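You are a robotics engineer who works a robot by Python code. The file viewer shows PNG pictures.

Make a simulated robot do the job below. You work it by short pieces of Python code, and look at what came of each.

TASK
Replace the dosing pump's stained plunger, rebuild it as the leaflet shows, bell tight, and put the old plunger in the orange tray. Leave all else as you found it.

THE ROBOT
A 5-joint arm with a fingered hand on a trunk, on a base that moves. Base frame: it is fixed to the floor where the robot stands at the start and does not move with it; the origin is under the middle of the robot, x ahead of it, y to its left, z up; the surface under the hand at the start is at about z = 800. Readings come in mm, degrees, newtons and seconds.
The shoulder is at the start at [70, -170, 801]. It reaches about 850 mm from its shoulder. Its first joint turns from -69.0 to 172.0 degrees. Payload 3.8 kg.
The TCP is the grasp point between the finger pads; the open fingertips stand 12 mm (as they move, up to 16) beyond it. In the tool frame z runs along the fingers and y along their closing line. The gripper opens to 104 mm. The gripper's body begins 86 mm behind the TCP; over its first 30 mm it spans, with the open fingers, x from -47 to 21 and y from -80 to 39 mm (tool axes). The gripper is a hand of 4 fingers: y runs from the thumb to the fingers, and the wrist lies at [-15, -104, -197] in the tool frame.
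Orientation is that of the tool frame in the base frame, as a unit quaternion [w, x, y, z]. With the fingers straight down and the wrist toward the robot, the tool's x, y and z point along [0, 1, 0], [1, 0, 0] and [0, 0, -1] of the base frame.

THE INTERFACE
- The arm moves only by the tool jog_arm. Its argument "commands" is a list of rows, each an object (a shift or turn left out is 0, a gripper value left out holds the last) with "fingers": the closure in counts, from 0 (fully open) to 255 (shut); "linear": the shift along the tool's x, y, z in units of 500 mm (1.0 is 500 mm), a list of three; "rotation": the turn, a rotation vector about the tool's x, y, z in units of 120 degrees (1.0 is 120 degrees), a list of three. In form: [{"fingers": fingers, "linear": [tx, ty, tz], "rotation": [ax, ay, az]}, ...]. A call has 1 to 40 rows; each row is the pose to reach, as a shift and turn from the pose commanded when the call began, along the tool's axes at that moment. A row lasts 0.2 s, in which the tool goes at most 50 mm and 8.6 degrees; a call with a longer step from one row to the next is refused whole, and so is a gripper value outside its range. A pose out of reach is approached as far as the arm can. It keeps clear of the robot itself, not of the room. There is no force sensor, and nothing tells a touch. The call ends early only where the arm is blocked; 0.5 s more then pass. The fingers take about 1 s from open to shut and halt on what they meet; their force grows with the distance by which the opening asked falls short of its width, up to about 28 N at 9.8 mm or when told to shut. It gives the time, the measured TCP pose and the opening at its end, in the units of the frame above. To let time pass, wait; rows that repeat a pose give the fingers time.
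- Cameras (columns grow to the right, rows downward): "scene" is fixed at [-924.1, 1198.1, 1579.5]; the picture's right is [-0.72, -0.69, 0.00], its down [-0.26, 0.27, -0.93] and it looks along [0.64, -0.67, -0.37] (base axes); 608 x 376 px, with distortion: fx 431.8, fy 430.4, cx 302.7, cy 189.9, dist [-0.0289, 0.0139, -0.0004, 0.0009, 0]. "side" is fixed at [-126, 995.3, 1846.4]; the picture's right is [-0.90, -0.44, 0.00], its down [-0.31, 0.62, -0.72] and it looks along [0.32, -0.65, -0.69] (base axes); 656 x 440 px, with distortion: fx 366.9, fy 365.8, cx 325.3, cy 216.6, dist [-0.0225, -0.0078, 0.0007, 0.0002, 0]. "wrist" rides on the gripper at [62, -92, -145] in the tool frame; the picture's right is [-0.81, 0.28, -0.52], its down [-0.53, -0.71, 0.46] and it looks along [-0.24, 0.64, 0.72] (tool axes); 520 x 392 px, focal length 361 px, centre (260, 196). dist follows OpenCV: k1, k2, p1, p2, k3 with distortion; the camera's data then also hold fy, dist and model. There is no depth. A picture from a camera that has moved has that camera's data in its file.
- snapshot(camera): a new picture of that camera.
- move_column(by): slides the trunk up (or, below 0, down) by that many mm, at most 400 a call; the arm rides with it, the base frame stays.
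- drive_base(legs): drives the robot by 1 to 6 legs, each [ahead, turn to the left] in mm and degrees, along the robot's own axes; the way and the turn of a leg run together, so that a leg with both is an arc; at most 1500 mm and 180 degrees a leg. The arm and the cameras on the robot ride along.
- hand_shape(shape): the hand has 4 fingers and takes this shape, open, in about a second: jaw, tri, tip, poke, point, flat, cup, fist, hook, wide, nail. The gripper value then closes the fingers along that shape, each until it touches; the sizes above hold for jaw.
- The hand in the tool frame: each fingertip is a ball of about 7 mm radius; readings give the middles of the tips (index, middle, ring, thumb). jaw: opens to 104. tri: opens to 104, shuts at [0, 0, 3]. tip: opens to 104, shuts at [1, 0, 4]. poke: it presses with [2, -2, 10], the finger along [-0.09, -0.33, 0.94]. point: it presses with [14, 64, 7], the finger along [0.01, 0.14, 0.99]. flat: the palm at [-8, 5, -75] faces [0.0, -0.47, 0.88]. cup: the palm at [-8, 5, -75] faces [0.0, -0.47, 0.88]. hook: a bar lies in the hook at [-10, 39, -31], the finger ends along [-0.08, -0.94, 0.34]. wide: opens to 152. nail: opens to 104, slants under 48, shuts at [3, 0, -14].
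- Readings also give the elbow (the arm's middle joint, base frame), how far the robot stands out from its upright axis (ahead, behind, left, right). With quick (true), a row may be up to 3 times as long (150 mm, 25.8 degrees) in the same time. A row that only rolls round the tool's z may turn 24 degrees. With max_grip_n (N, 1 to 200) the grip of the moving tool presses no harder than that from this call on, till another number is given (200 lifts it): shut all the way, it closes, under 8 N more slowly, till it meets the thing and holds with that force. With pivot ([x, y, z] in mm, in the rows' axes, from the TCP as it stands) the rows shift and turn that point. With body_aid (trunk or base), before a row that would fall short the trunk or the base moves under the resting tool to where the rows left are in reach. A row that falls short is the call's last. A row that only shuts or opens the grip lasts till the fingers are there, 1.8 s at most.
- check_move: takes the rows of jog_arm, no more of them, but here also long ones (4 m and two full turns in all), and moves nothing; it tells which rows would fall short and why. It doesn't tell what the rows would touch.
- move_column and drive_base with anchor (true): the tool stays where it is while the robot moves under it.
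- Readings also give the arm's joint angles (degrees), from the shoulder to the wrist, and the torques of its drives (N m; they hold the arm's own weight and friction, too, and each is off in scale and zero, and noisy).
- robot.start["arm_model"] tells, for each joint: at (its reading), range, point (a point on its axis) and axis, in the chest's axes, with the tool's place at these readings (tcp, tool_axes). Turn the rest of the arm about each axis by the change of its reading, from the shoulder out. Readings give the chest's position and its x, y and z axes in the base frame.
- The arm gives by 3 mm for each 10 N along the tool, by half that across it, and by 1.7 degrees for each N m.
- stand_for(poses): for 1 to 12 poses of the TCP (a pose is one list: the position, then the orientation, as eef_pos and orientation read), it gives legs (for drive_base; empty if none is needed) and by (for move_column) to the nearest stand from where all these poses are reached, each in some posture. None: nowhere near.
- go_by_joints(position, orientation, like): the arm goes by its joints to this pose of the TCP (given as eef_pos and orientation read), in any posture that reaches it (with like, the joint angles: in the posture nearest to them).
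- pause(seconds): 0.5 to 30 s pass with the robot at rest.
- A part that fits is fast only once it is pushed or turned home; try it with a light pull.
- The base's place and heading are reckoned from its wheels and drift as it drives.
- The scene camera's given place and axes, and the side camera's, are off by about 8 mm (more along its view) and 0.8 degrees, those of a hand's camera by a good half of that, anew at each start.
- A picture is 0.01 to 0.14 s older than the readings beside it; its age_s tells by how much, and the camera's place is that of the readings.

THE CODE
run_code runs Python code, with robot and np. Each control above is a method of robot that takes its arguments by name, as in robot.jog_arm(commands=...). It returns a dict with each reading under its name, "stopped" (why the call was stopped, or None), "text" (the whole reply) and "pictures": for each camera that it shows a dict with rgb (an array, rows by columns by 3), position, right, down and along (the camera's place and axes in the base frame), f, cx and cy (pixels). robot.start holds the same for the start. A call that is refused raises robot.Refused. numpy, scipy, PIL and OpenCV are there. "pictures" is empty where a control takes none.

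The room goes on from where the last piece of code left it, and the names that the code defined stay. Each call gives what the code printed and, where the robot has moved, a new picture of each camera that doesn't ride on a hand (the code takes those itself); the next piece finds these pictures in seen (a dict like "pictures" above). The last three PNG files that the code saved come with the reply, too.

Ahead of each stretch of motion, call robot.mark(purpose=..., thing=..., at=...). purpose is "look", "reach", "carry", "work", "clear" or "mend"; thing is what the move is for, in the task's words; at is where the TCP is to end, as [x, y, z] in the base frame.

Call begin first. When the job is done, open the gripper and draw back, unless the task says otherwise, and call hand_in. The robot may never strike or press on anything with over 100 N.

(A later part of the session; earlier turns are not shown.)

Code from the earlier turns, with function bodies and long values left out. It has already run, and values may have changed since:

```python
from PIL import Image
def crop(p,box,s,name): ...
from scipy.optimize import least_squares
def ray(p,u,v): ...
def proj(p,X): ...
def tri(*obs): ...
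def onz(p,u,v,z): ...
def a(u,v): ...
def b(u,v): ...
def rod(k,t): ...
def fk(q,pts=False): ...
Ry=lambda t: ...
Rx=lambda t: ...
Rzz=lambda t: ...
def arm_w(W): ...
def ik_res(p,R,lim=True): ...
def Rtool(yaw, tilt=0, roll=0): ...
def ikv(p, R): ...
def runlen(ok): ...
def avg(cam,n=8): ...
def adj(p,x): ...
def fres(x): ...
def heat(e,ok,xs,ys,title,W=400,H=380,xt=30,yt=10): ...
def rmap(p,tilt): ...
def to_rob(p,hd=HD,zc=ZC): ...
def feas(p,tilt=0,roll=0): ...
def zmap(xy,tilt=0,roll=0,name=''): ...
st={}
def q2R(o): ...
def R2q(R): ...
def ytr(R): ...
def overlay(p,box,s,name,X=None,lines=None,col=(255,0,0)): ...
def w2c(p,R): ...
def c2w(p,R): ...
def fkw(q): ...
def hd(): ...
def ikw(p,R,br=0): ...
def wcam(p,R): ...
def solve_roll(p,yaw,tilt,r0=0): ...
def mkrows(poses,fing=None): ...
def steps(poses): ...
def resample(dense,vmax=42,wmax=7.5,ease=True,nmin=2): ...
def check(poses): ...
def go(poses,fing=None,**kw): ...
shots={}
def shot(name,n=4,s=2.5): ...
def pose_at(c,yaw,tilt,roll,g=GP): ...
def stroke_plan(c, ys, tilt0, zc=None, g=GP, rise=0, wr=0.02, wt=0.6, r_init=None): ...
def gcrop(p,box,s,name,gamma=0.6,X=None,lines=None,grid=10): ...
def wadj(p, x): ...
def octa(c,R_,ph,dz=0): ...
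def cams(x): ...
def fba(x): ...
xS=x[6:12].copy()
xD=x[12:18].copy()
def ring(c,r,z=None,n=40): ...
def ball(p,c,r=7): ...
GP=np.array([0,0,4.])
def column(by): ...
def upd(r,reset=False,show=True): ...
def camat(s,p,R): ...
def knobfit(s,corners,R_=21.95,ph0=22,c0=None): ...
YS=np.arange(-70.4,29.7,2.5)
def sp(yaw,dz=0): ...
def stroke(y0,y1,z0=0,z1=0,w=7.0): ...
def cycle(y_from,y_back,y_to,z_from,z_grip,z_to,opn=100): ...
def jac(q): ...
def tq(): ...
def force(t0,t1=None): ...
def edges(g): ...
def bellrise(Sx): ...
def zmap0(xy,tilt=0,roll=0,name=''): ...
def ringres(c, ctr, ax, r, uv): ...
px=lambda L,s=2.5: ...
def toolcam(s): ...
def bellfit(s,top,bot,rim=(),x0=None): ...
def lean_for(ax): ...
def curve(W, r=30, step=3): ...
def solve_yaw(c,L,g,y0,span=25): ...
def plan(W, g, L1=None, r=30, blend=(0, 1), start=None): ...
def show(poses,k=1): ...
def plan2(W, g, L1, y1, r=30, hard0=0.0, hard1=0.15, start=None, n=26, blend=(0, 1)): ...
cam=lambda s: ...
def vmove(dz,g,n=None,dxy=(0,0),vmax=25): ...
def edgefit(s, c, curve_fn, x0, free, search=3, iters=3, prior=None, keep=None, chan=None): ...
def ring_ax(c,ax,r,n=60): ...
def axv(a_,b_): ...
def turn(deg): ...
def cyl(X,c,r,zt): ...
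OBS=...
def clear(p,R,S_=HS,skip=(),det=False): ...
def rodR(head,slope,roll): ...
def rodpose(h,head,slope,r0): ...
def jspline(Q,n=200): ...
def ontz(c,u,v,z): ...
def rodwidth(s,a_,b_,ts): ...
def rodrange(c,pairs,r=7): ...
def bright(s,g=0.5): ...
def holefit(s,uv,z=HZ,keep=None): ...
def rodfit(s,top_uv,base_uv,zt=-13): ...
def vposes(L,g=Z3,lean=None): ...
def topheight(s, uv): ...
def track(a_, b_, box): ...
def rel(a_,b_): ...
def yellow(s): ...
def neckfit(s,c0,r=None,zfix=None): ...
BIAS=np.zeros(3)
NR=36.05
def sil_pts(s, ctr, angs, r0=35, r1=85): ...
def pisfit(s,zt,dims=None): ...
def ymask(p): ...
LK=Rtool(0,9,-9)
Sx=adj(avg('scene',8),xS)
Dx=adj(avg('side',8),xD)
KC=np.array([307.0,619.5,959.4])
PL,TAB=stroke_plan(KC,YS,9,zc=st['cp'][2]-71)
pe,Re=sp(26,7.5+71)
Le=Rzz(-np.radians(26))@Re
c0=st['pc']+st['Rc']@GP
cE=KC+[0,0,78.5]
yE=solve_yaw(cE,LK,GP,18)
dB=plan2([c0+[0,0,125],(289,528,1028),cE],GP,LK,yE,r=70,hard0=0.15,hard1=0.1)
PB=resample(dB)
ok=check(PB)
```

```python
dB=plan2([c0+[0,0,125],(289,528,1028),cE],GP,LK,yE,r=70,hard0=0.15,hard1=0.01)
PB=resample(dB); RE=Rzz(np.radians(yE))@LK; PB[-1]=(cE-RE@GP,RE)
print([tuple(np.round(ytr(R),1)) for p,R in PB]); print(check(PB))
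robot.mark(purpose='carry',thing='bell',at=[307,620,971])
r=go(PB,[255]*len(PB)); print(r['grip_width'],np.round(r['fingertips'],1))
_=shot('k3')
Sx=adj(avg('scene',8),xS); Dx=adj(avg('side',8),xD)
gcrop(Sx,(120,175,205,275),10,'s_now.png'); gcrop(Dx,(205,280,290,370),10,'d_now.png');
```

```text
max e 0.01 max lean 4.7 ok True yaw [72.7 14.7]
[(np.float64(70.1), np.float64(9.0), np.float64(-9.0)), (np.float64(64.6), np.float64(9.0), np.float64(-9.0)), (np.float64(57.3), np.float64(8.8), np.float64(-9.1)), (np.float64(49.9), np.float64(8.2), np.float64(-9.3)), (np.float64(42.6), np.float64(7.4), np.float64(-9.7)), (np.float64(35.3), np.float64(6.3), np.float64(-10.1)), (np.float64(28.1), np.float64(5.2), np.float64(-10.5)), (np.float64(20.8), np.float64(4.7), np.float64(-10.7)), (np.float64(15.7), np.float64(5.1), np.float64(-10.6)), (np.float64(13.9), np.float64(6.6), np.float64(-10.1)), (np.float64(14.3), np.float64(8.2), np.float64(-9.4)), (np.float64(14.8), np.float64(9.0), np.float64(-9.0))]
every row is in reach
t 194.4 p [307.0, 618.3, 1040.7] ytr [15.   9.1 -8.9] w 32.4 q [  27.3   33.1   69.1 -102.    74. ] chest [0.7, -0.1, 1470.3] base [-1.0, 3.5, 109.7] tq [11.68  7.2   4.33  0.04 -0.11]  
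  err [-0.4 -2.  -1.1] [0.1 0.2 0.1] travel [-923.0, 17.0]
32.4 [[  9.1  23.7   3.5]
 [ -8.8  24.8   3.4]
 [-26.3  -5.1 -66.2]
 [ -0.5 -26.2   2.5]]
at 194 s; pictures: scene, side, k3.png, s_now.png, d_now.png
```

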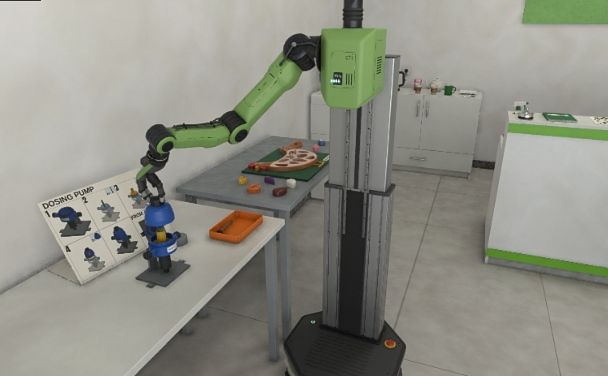

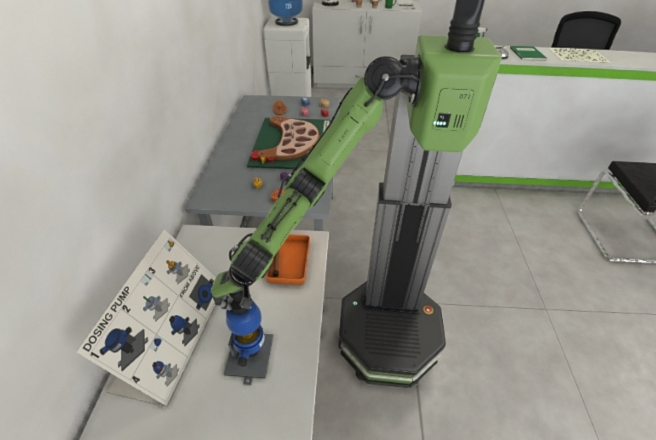

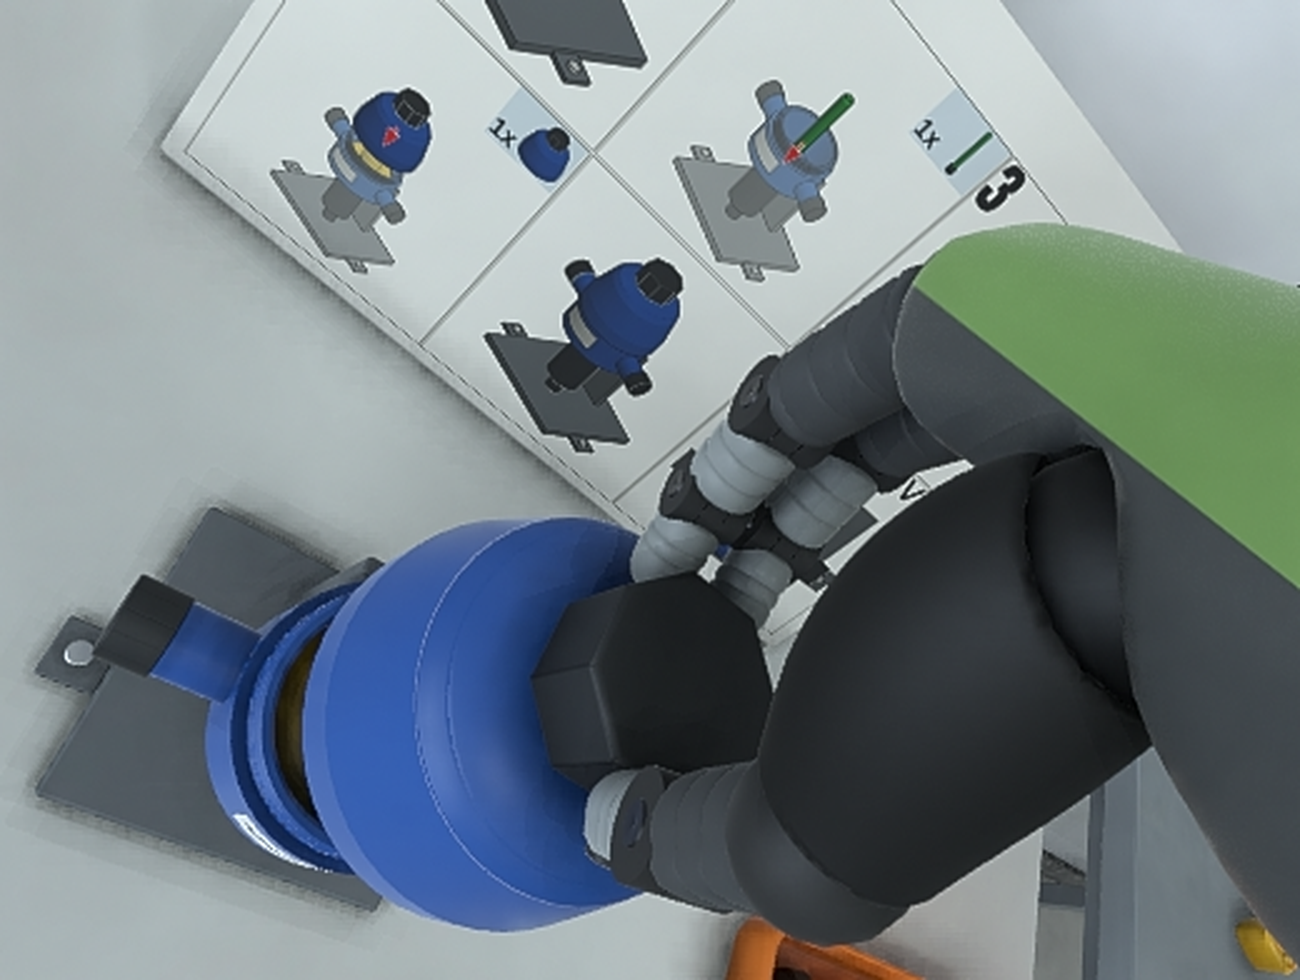

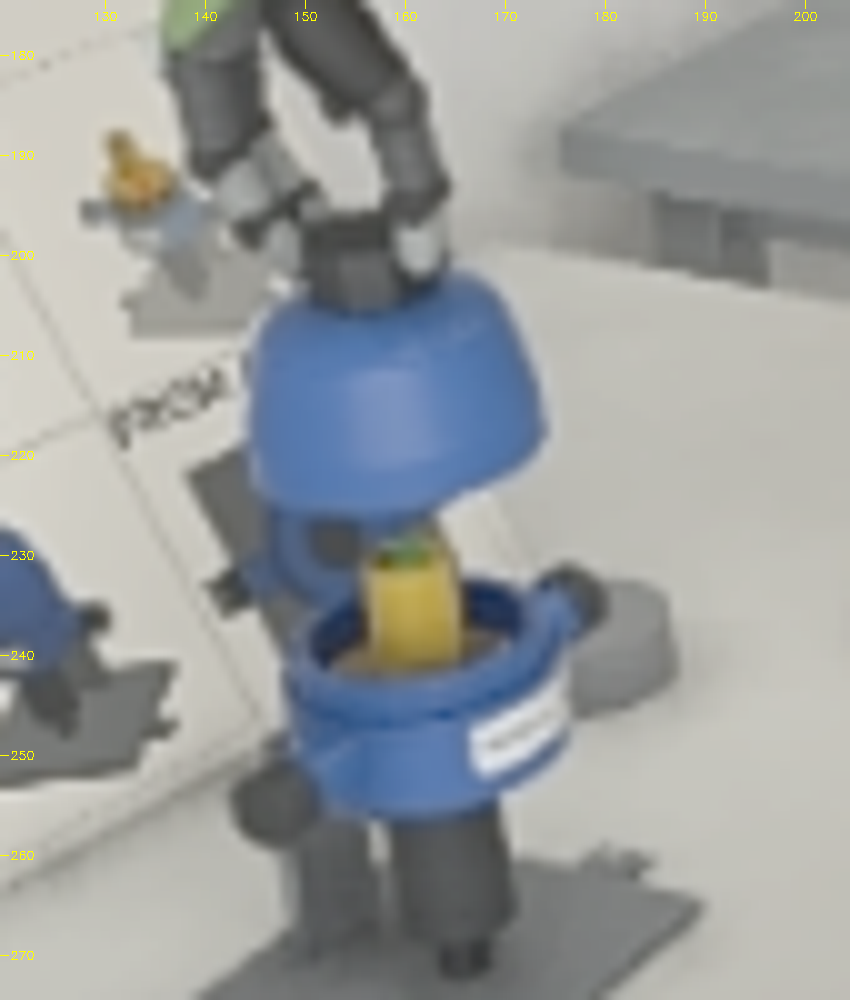

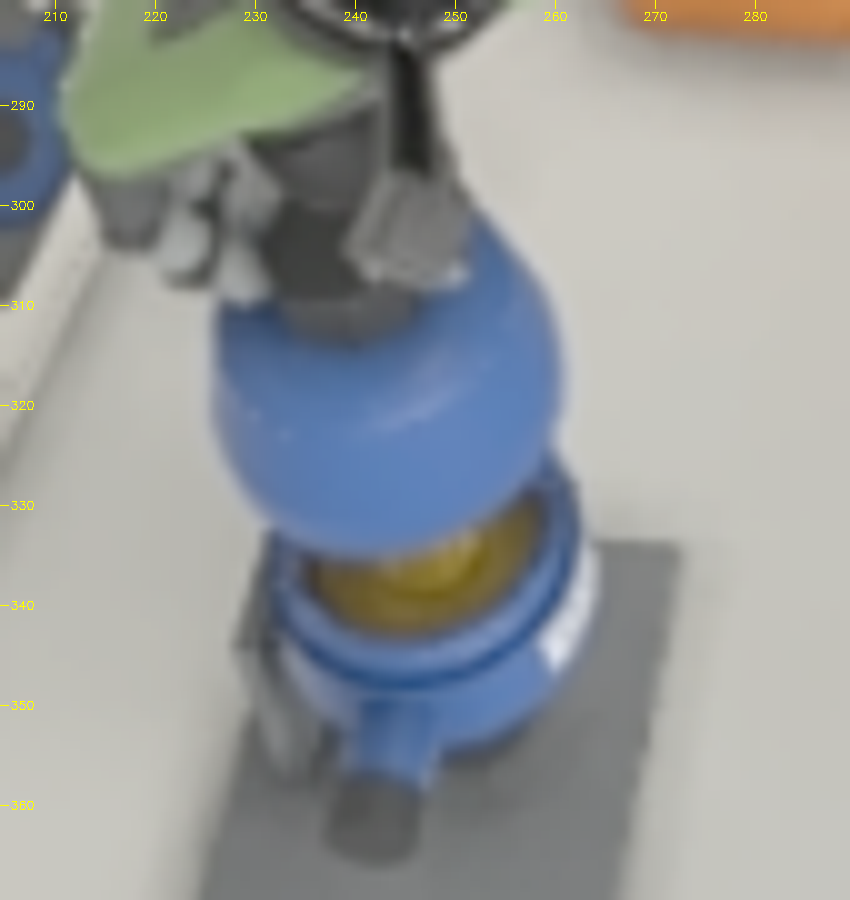

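```python
gcrop(shots['k3'],(60,195,260,380),5.5,'k3z.png',0.6); gcrop(shots['b1'],(60,195,260,380),5.5,'b1z.png',0.6); print(shots['b1']['tp'],ytr(shots['b1']['tR']))
```

```text
[ 303.6  621.6 1044.2] [ 26.22890405   8.78367633 -10.0682792 ]
at 194 s; pictures: k3z.png, b1z.png
```

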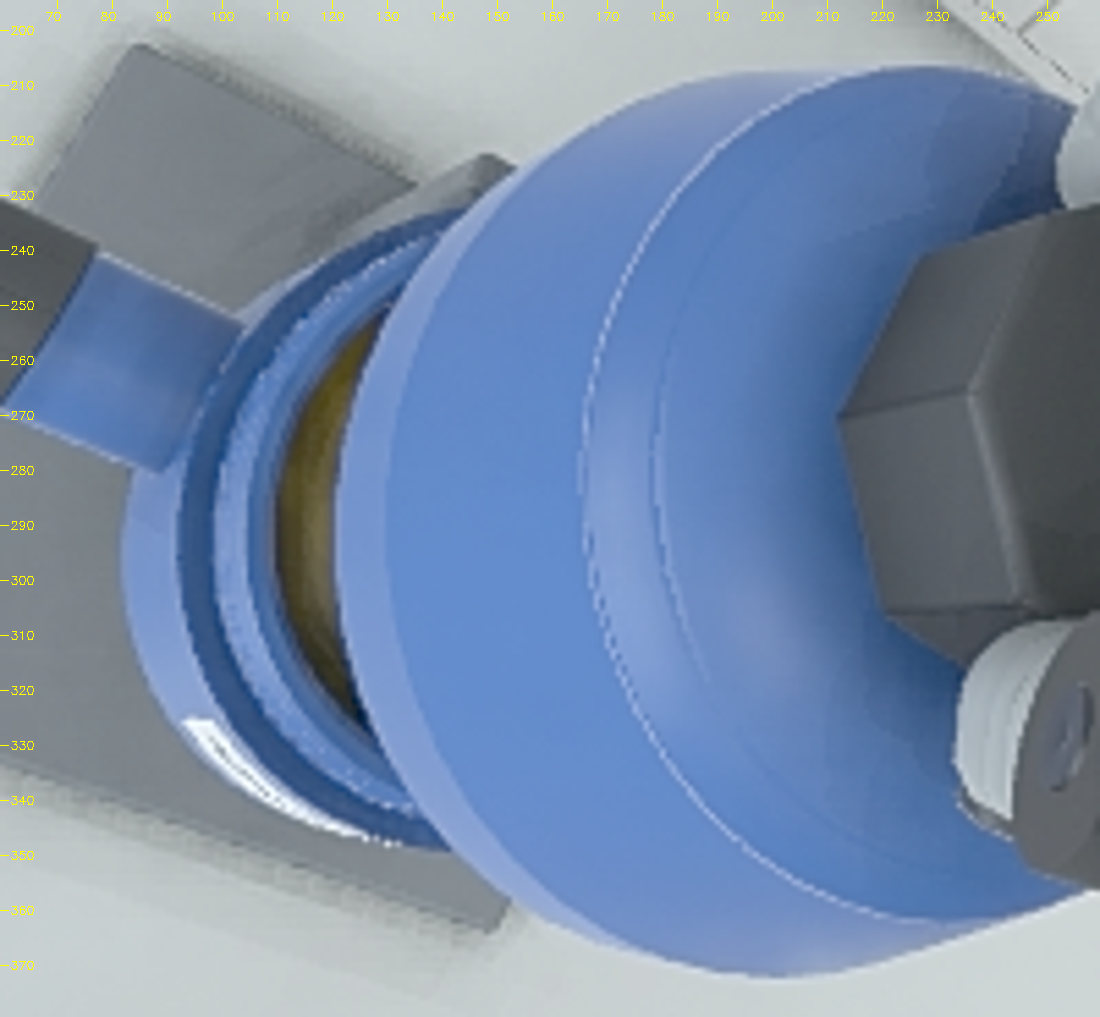

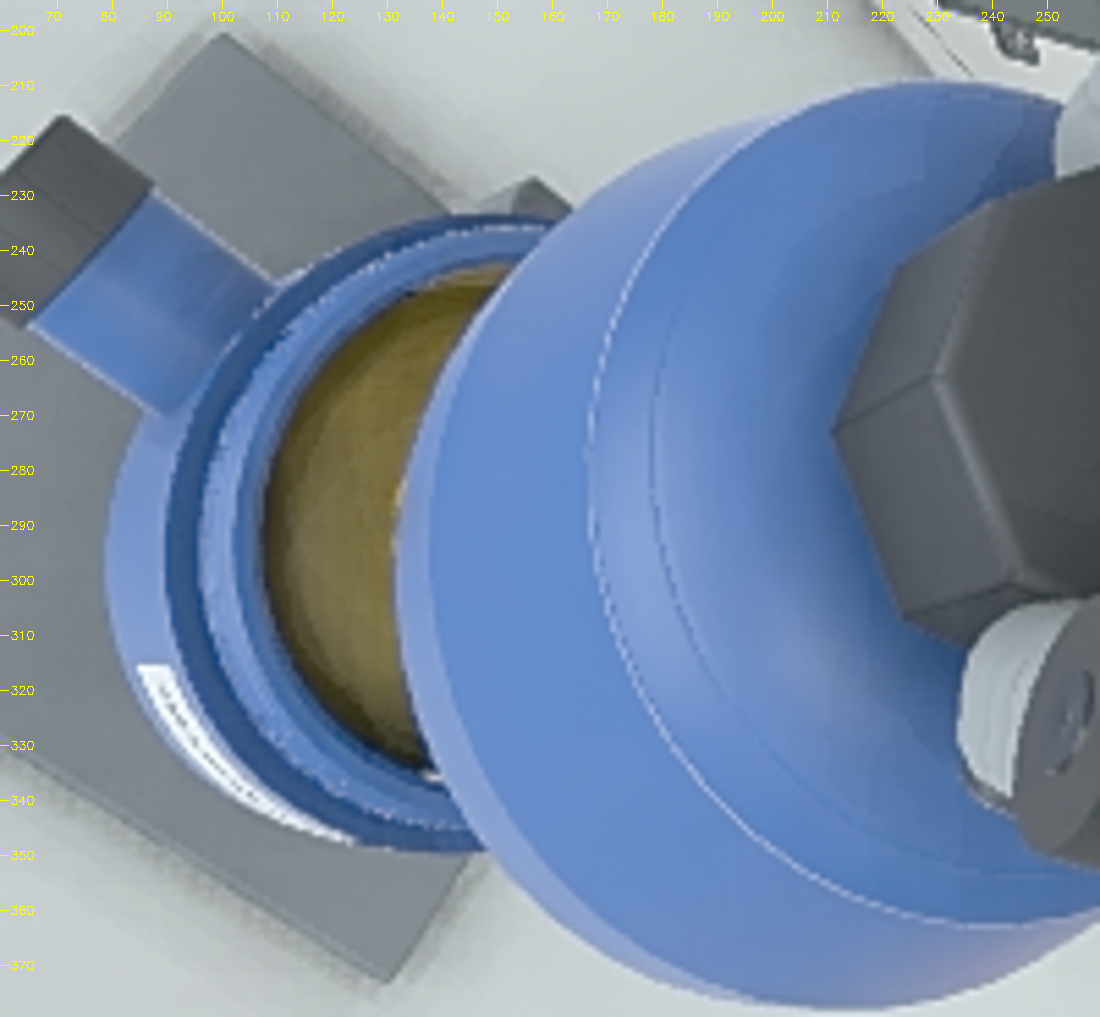

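```python
print(BIAS,NR)
def zp(L,box=(60,195),s=5.5): return np.array([[box[0]+x/s-.5,box[1]+y/s-.5] for x,y in L])
k3=shots['k3']; tc=toolcam(k3)
rim3=zp([(335,510),(340,440),(360,370),(385,312),(420,262),(470,208),(520,165),(600,115),(343,610),(362,680),(395,758),(440,830),(500,890),(560,925),(640,955),(720,973)])
sh3=zp([(583,470),(590,385),(610,320),(640,260),(680,195),(740,130),(800,90),(590,560),(612,650),(655,740),(715,825),(790,885),(870,915)])
body3=zp([(178,560),(180,490),(200,415),(245,330),(300,275),(380,230),(185,630),(210,700),(260,770),(320,818),(390,843)])
bore3=zp([(275,540),(280,470),(300,415),(340,355),(380,312),(282,610),(305,665),(345,720)])
up=k3['tR'].T@np.array([0,0,-1.]); print('down in tool',up)
def fitring(uv,r,ax,c0):
    s=least_squares(lambda x:ringres(tc,x,ax,r,uv),c0); return s.x,np.abs(s.fun).max()
for nm,uv,r_,d in [('rim',rim3,46.5,70),('body',body3,46.5,145),('bore',bore3,NR,135)]:
    c,e=fitring(uv,r_,up,GP+up*d); print(nm,c.round(1),(k3['tp']+k3['tR']@c).round(1),round(e,2))
```

```text
[0. 0. 0.] 36.05
down in tool [0.15266329 0.15871412 0.97545054]
rim [12.7  4.4 63.5] [300.6 619.4 976.1] 0.63
body [ 25.2  23.6 151.4] [305.6 619.5 885.4] 0.47
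bore [ 24.   18.5 132.8] [303.1 620.5 904.5] 0.21
at 194 s; pictures: none, as the robot has not moved
```

```python
k2=shots['k2']; gcrop(k2,(190,215,330,335),8,'k2k.png',0.5); gcrop(k3,(190,215,330,335),8,'k3k.png',0.5)
def fitrim(s,x0,free,ax=None,u_max=200):
    tc=toolcam(s); ax=s['tR'].T@np.array([0,0,-1.]) if ax is None else ax
    return edgefit(bright(s),tc,lambda x:[ring_ax(x[:3],ax,x[3],240)],x0,free,search=3,keep=lambda k,u:u[0]<u_max and 0<u[1]<390)
for nm in ['k1b','k2','k3','g3']:
    s=shots[nm]; x,n,e=fitrim(s,np.array([12.7,4.4,63.5,46.5]),[0,1,2],u_max=190); print(nm,x.round(2),n,e,(s['tp']+s['tR']@x[:3]).round(1),s['tp'],(s['tp']+s['tR']@GP).round(1),np.round(ytr(s['tR']),1))
```

```text
k1b [13.38  6.52 66.85 46.5 ] 94 0.2 [269.1 433.5 768. ] [272.7 437.3 836.3] [273.1 436.5 832.4] [72.9  9.4 -9.3]
k2 [13.58  5.81 66.24 46.5 ] 89 0.2 [267.5 433.9 768.9] [271.9 438.  836.5] [272.3 437.2 832.6] [72.8  9.3 -9.1]
k3 [12.5   5.61 68.15 46.5 ] 97 0.21 [301.3 618.6 971.4] [ 307.   618.3 1040.7] [ 306.6  617.5 1036.8] [15.   9.1 -8.9]
g3 [12.93  5.42 64.91 46.5 ] 80 0.12 [302.5 621.2 897.4] [307.6 620.9 963.6] [307.3 620.1 959.7] [24.6  8.6 -9.2]
at 194 s; pictures: k2k.png, k3k.png
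```

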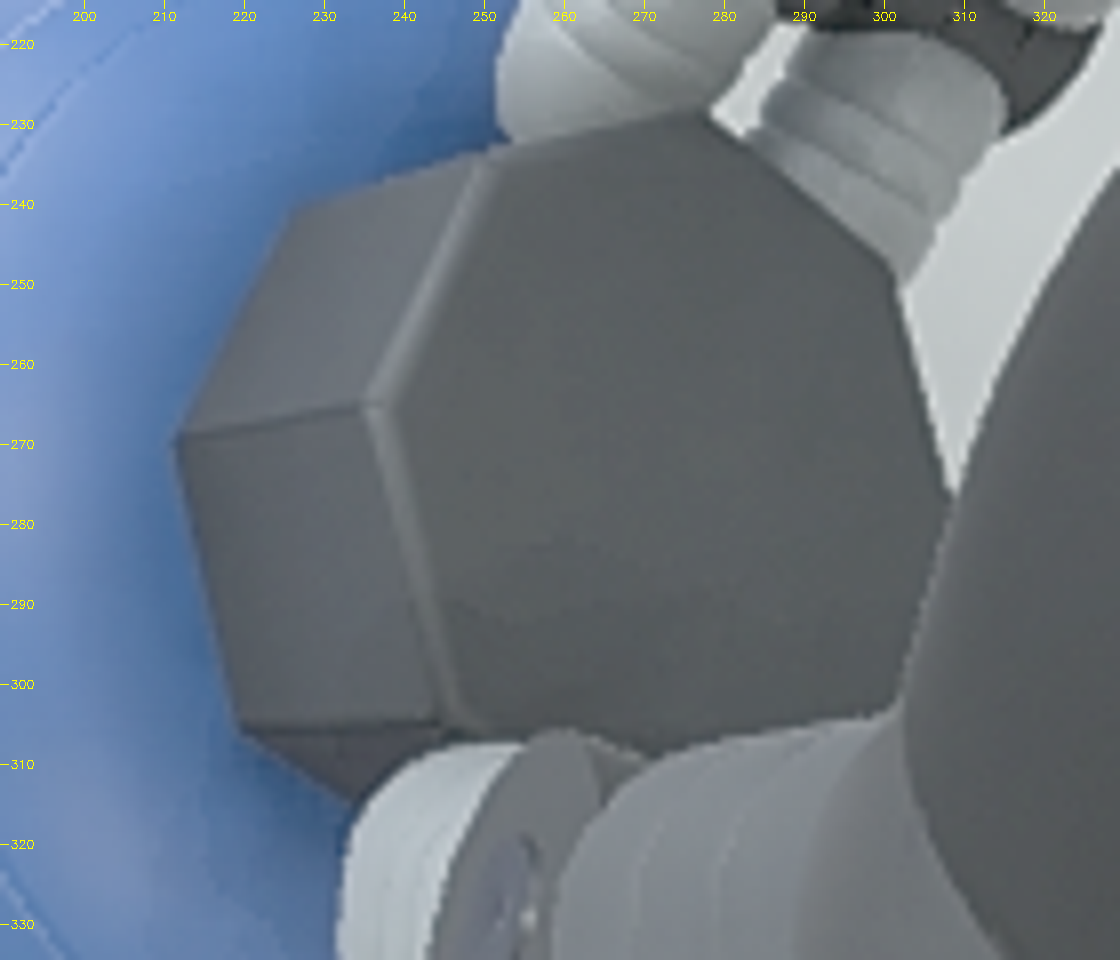

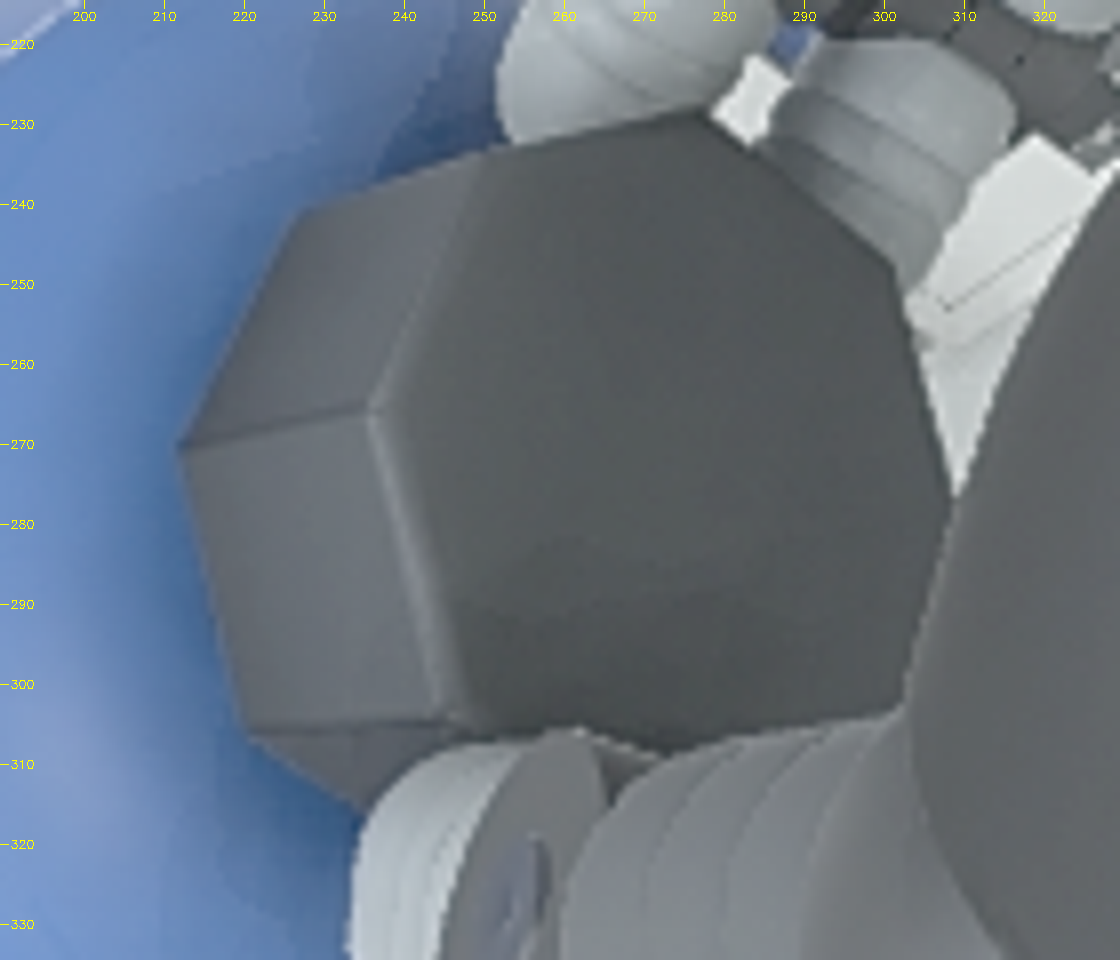

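```python
r=column(-58); print(st['cp'])
k4=shot('k4'); T0=tq(); gcrop(k4,(60,195,260,380),5.5,'k4z.png',0.6)
Sx=adj(avg('scene',8),xS); Dx=adj(avg('side',8),xD)
a=gcrop(Sx,(130,195,195,270),10,None); b=gcrop(Dx,(215,290,280,365),10,None); Image.fromarray(np.hstack([a,b])).save('sd.png')
```

```text
t 195.7 p [307.4, 620.8, 983.8] ytr [15.   9.1 -8.9] w 32.4 q [  27.4   33.2   69.2 -102.1   73.9] chest [0.6, -0.5, 1412.3] base [-1.0, 3.5, 109.7] tq [11.05  6.64  4.34  0.09  0.01]  
  err [-0.   0.5 -0. ] travel [-865.0, 75.0]
[  -1.3    0.7 1412.3]
at 196 s; pictures: scene, side, k4.png, k4z.png, sd.png
```

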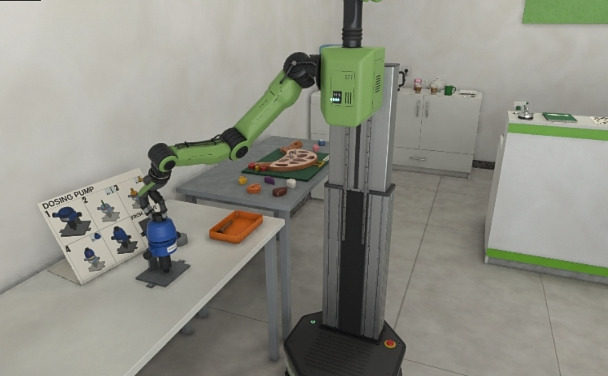

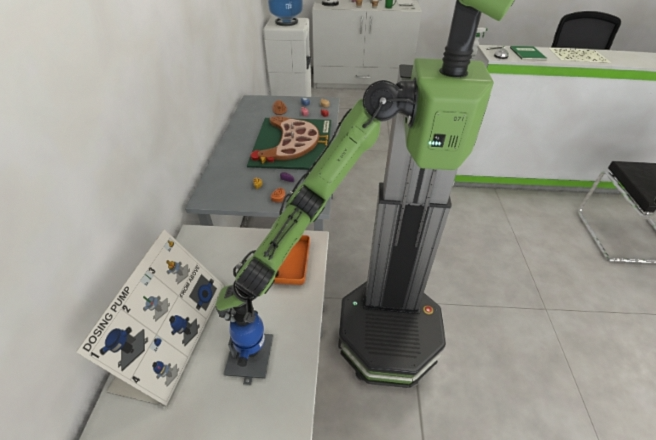

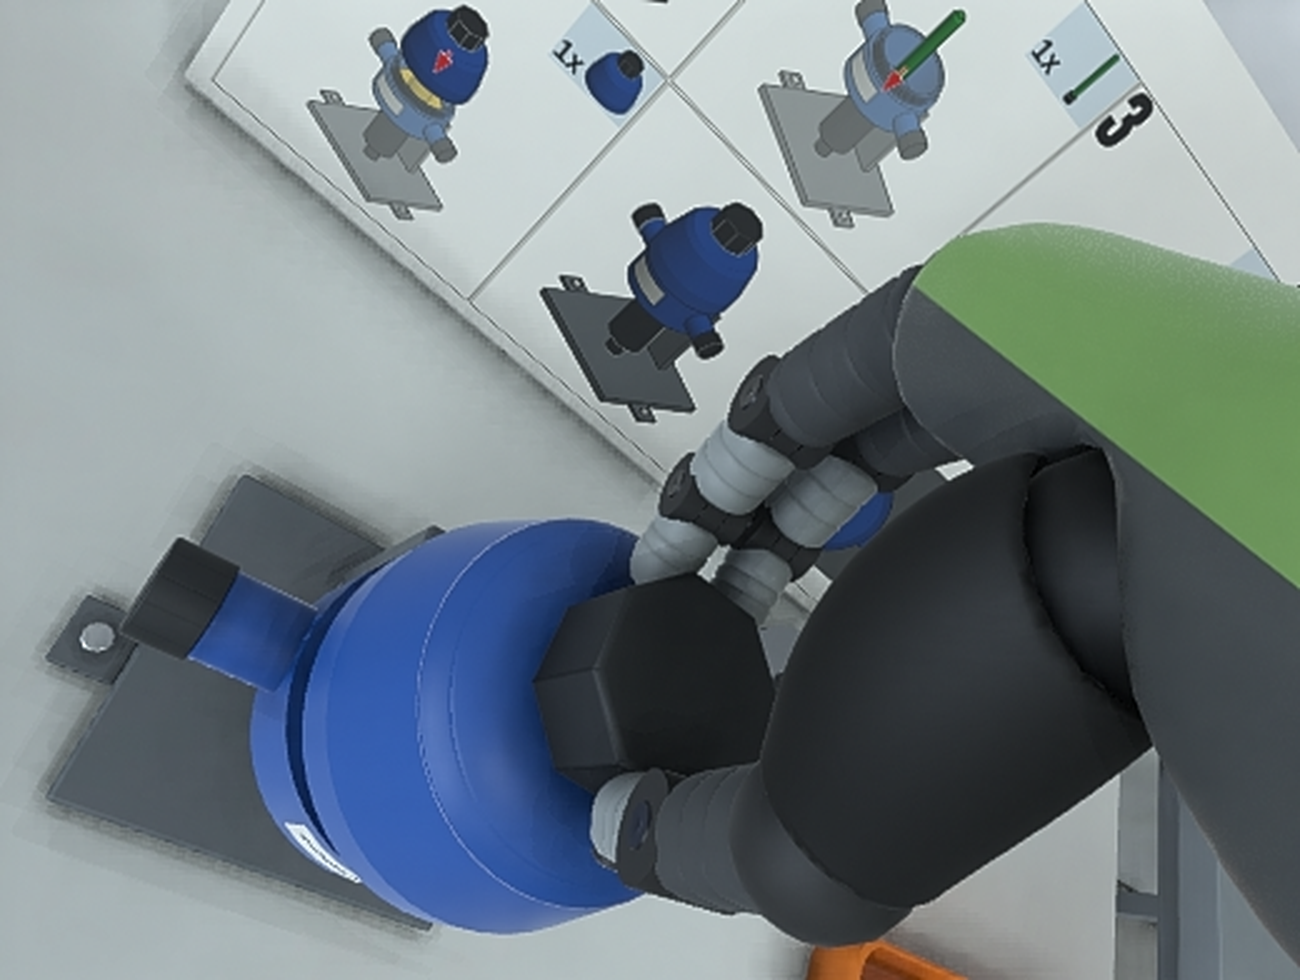

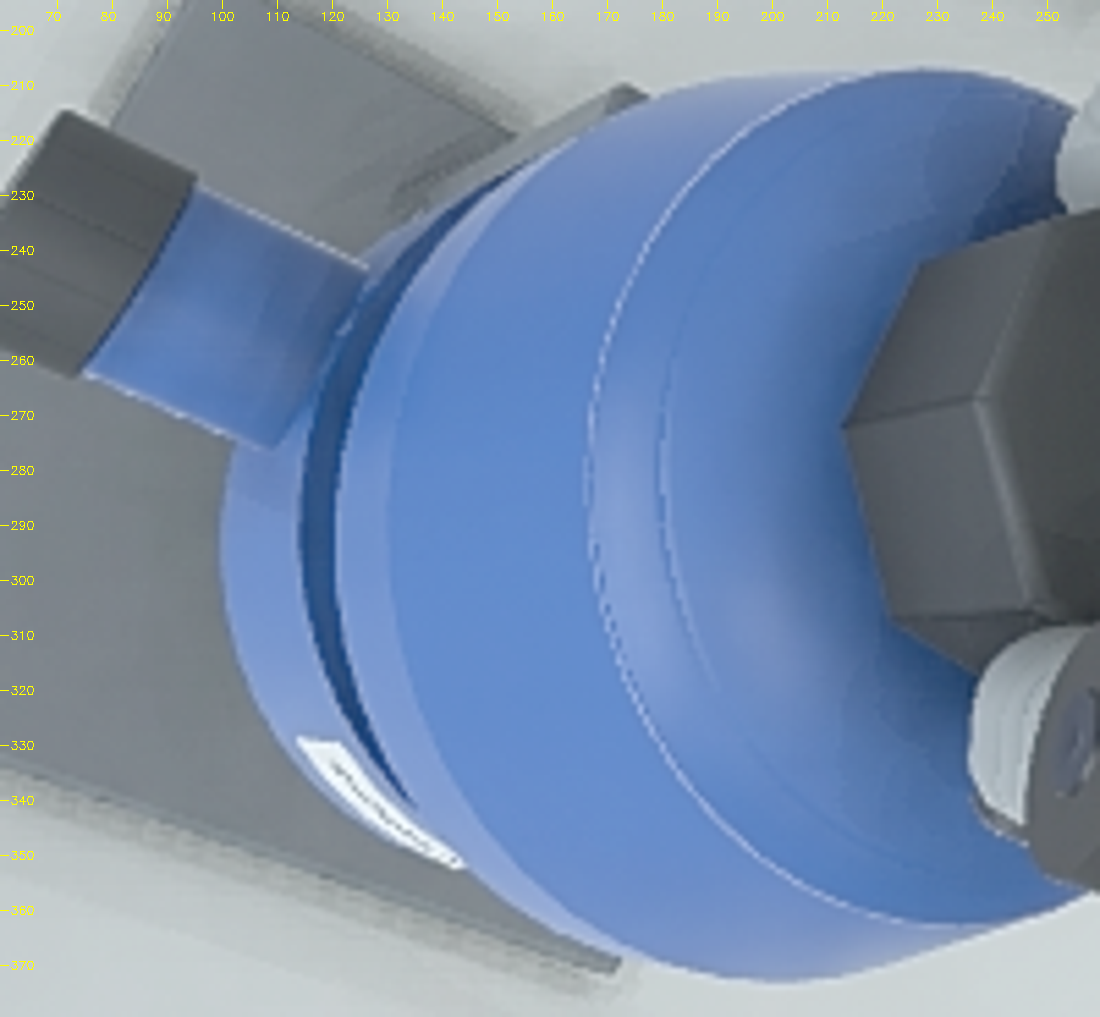

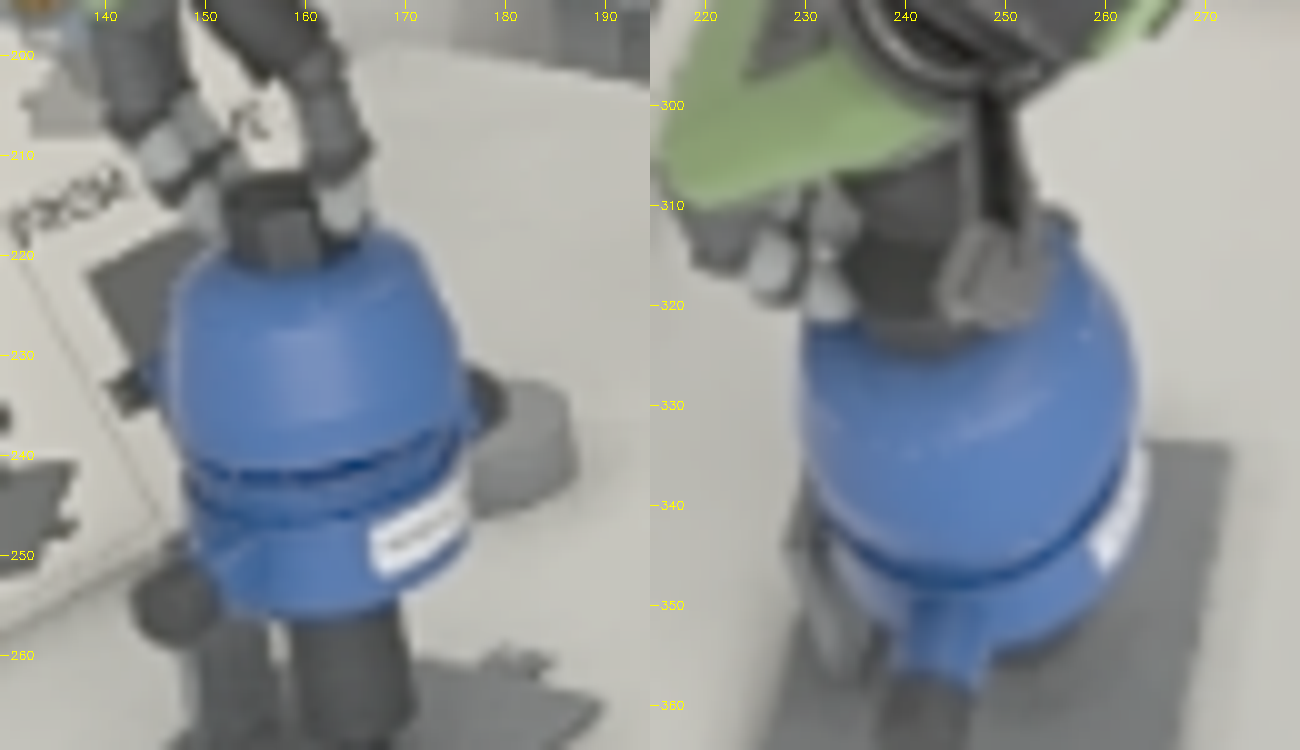

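```python
def fitz(s,c0,r,z,keep,search=2.5):
    c=cam(s); x,n,e=edgefit(bright(s),c,lambda x:[ring(x[:3],x[3],n=300)],np.r_[c0,z,r],[0,1],search=search,keep=keep); return x[:2],n,e
def fitzr(s,c0,r,z,keep,search=2.5):
    c=cam(s); x,n,e=edgefit(bright(s),c,lambda x:[ring(x[:3],x[3],n=300)],np.r_[c0,z,r],[0,1,3],search=search,keep=keep); return x.round(2),n,e
for nm in ['g1','g2','g3','g4','g5','g6','g7','g8','g9','k4']: print(nm,shots[nm]['tp'],np.round(ytr(shots[nm]['tR']),1))
gcrop(shots['g3'],(60,195,260,380),5.5,'g3z.png',0.6); gcrop(shots['g9'],(60,195,260,380),5.5,'g9z.png',0.6);
c=cam(k4)
bb=zp([(220,550),(226,490),(232,455),(226,610),(245,680),(280,745),(330,810),(390,862),(440,885)])
bt=zp([(300,510),(303,450),(318,395),(305,570),(320,650),(350,722),(385,775),(370,285),(420,228)])
rm=zp([(335,510),(340,440),(360,370),(385,312),(420,262),(470,208),(343,600),(362,680),(395,762)])
for nm,uv,z in [('bb',bb,855),('bt',bt,888),('rim',rm,909)]:
    s_=least_squares(lambda x:ringres(c,np.r_[x[:2],z],np.array([0,0,1.]),x[2],uv),[305,620,46.5]); print(nm,s_.x.round(1),np.abs(s_.fun).max().round(2))
```

```text
g1 [306.3 619.8 963.2] [-45.4   8.9   5.8]
g2 [306.6 618.8 963.4] [-20.8   8.8   0.1]
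g3 [307.6 620.9 963.6] [24.6  8.6 -9.2]
g4 [306.6 618.9 965.8] [26.2  8.5 -9.6]
g5 [307.8 618.4 966.2] [26.2  8.4 -9.7]
g6 [307.6 618.9 966.9] [26.2  8.4 -9.7]
g7 [307.6 618.7 968.2] [26.3  8.5 -9.9]
g8 [307.4 618.9 968.2] [26.3  8.5 -9.9]
g9 [306.2 622.1 971.9] [26.3  8.6 -9.8]
k4 [307.4 620.8 983.8] [15.   9.1 -8.9]
bb [309.  618.5  51. ] 0.26
bt [306.3 621.   46.6] 0.31
rim [302.8 621.7  45.5] 0.38
at 196 s; pictures: g3z.png, g9z.png
```

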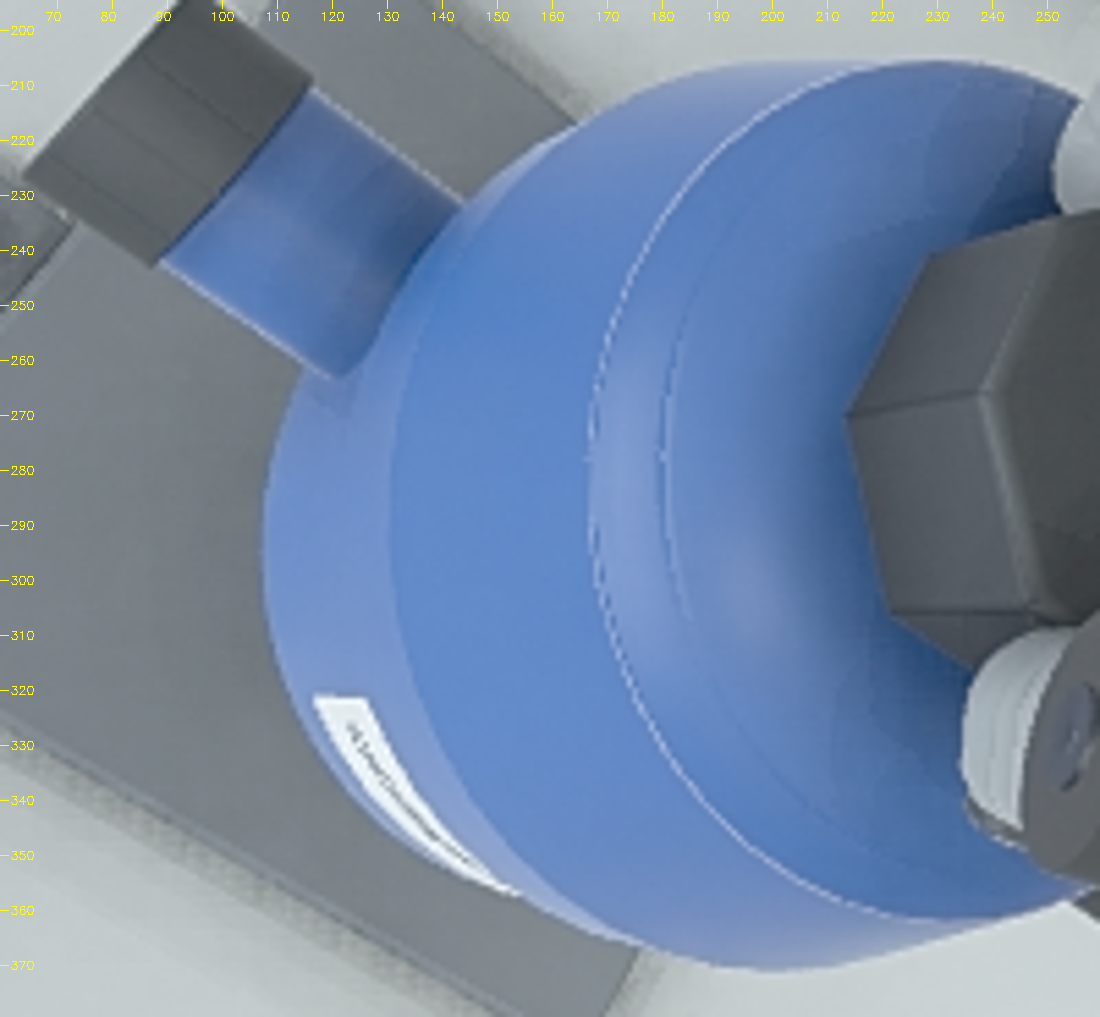

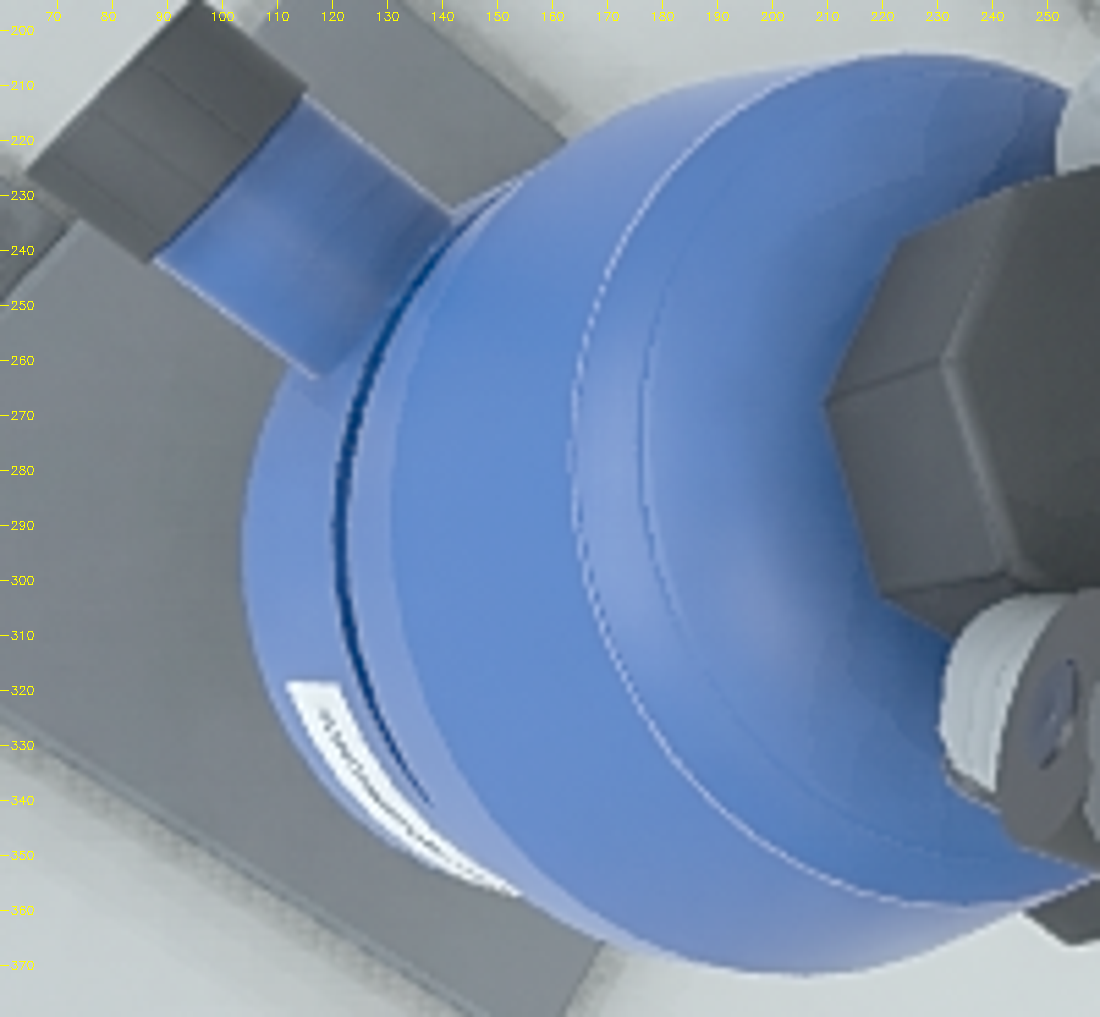

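```python
def fz(c,uv,z,r): 
    s_=least_squares(lambda x:ringres(c,np.r_[x[:2],z],np.array([0,0,1.]),r,uv),[305,620]); return s_.x
for r_,zb in [(46.5,888),(47.5,886),(47,890)]:
    a=fz(c,bt,zb,r_); b=fz(c,rm,zb+20.5,r_); print('k4',a.round(1),b.round(1),(b-a).round(1))
g9=shots['g9']; c9=cam(g9)
bt9=zp([(334,530),(337,470),(352,400),(378,325),(410,272),(450,225),(337,600),(355,670),(385,742),(425,800)])
rm9=zp([(346,530),(349,470),(363,400),(388,325),(420,272),(460,222),(348,600),(364,670),(392,742),(430,798)])
a=fz(c9,bt9,888,46.5); b=fz(c9,rm9,895.5,46.5); print('g9',a.round(1),b.round(1),(b-a).round(1))
# the bell's skirt-top line and shoulder line in both
for s,nm,z0 in [(k4,'k4',20.5),(g9,'g9',7.5),(shots['g3'],'g3',0.7)]:
    x,n,e=fitz(s,(304,621),46.5,888+z0+13,lambda k,u:u[0]<160 and 235<u[1]<345); 
    print(nm,'skirt',x.round(1),n,e, 'GP',(s['tp']+s['tR']@GP).round(1))
print(st['pc']+st['Rc']@GP)
```

```text
k4 [306.3 621.1] [303.6 620.9] [-2.6 -0.2]
k4 [307.5 620.1] [304.8 619.8] [-2.6 -0.3]
k4 [306.2 620.9] [303.5 620.7] [-2.7 -0.2]
g9 [305.6 620.1] [304.5 620.1] [-1.2  0. ]
k4 skirt [304.  619.2] 59 0.22 GP [307.  620.  979.9]
g9 skirt [304.7 622.2] 25 0.39 GP [306.  621.2 968. ]
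g3 skirt [305.4 621.1] 29 0.41 GP [307.3 620.1 959.7]
[307.  619.5 979.9]
at 196 s; pictures: none, as the robot has not moved
```

```python
KC=np.array([308.3,620.0,959.4])
PL,TAB=stroke_plan(KC,YS,9,zc=st['cp'][2]-13)
yE=solve_yaw(KC+[0,0,20.5],LK,GP,15); RE=Rzz(np.radians(yE))@LK; print(yE)
r=go([(KC+[0,0,20.5]-RE@GP,RE)],[255]); T0=tq()
r=column(-13); print(force(T0),r['grip_width'])
k5=shot('k5'); gcrop(k5,(60,195,260,380),5.5,'k5z.png',0.6)
Sx=adj(avg('scene',8),xS); Dx=adj(avg('side',8),xD); print(bellrise(Sx))
a=gcrop(Sx,(130,195,195,270),10,None); b=gcrop(Dx,(215,290,280,365),10,None); Image.fromarray(np.hstack([a,b])).save('sd.png')
```

```text
14.446988836274368
t 196.8 p [307.3, 618.8, 983.6] ytr [15.   9.1 -9. ] w 32.4 q [  27.4   33.2   69.  -102.    73.9] chest [0.6, -0.5, 1412.4] base [-1.0, 3.5, 109.7] tq [11.49  7.2   4.41  0.03 -0.03]  
  err [-1.4 -2.  -0.2] [-0.   0.1  0.5] travel [-865.0, 75.0]
t 197.5 p [308.0, 621.5, 971.3] ytr [15.1  8.8 -8.8] w 31.6 q [  27.3   33.3   69.2 -101.9   73.9] chest [0.3, 1.0, 1398.6] base [-1.0, 3.5, 109.7] tq [ 9.62  7.57  4.04 -0.67 -0.14]  
  err [-0.7  0.7  0.5] travel [-852.0, 88.0]
Traceback (most recent call last):
  File "code97", line 5, in <module>
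    r=column(-13); print(force(T0),r['grip_width'])
                         ~~~~~^^^^
  File "code32", line 9, in force
    J=jac(st['q']); t1=tq() if t1 is None else t1; w=np.array([1/.4,1/.4,1/.15,1/.05,1/.03]); A=J[[0,1,2,5]].T
  File "code32", line 3, in jac
    p,R=fk(q); J=np.zeros((6,5))
        ~~^^^
  File "code3", line 14, in fk
    return (R@T0+t,R@R0,J) if pts else (R@T0+t,R@R0)
                                        ~^~~
ValueError: matmul: Input operand 1 has a mismatch in its core dimension 0, with gufunc signature (n?,k),(k,m?)->(n?,m?) (size 5 is different from 3)
at 198 s; pictures: scene, side
```

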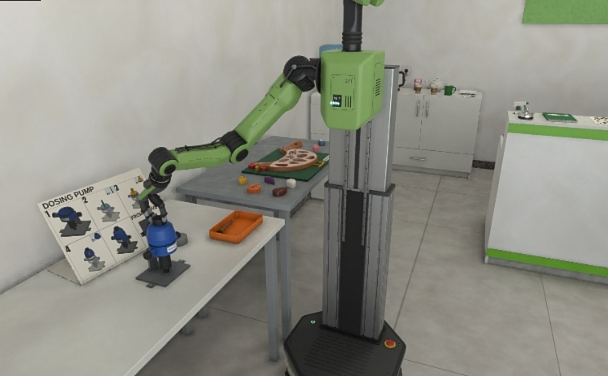

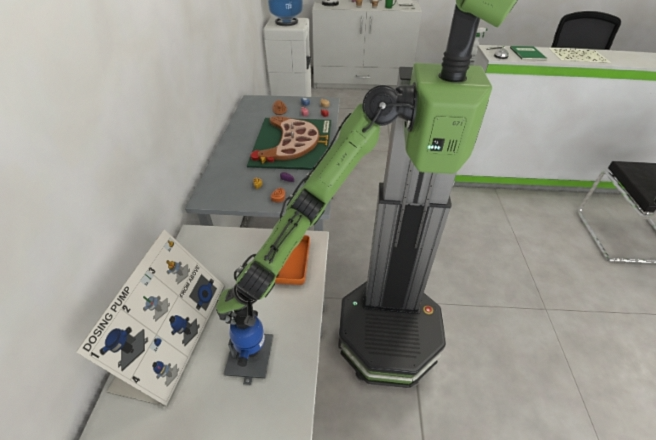

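```python
TB=np.array(T0); am=robot.start['arm_model']; print(am.keys() if hasattr(am,'keys') else type(am))
T0=np.array(am['tcp'],float); print(T0)
p_,R_=fk(st['q']); print((st['cp']+st['C']@p_).round(1),st['p'])
print(force(TB))
k5=shot('k5'); gcrop(k5,(60,195,260,380),5.5,'k5z.png',0.6)
Sx=adj(avg('scene',8),xS); Dx=adj(avg('side',8),xD); print(bellrise(Sx),st['r']['fingertips'])
a=gcrop(Sx,(130,195,195,270),10,None); b=gcrop(Dx,(215,290,280,365),10,None); Image.fromarray(np.hstack([a,b])).save('sd.png')
```

```text
dict_keys(['at', 'range', 'point', 'axis', 'slides', 'tcp', 'tool_axes'])
[ 630.8 -102.8  227.7]
[306.6 620.4 970.1] [308.  621.5 971.3]
[ 0.44 -3.17  0.56 -0.01]
(np.float64(6.81), np.float64(0.786)) [[9.1, 23.7, 3.5], [-8.8, 24.0, 4.4], [-26.3, -5.1, -66.2], [0.2, -26.9, 3.2]]
at 198 s; pictures: k5.png, k5z.png, sd.png
```

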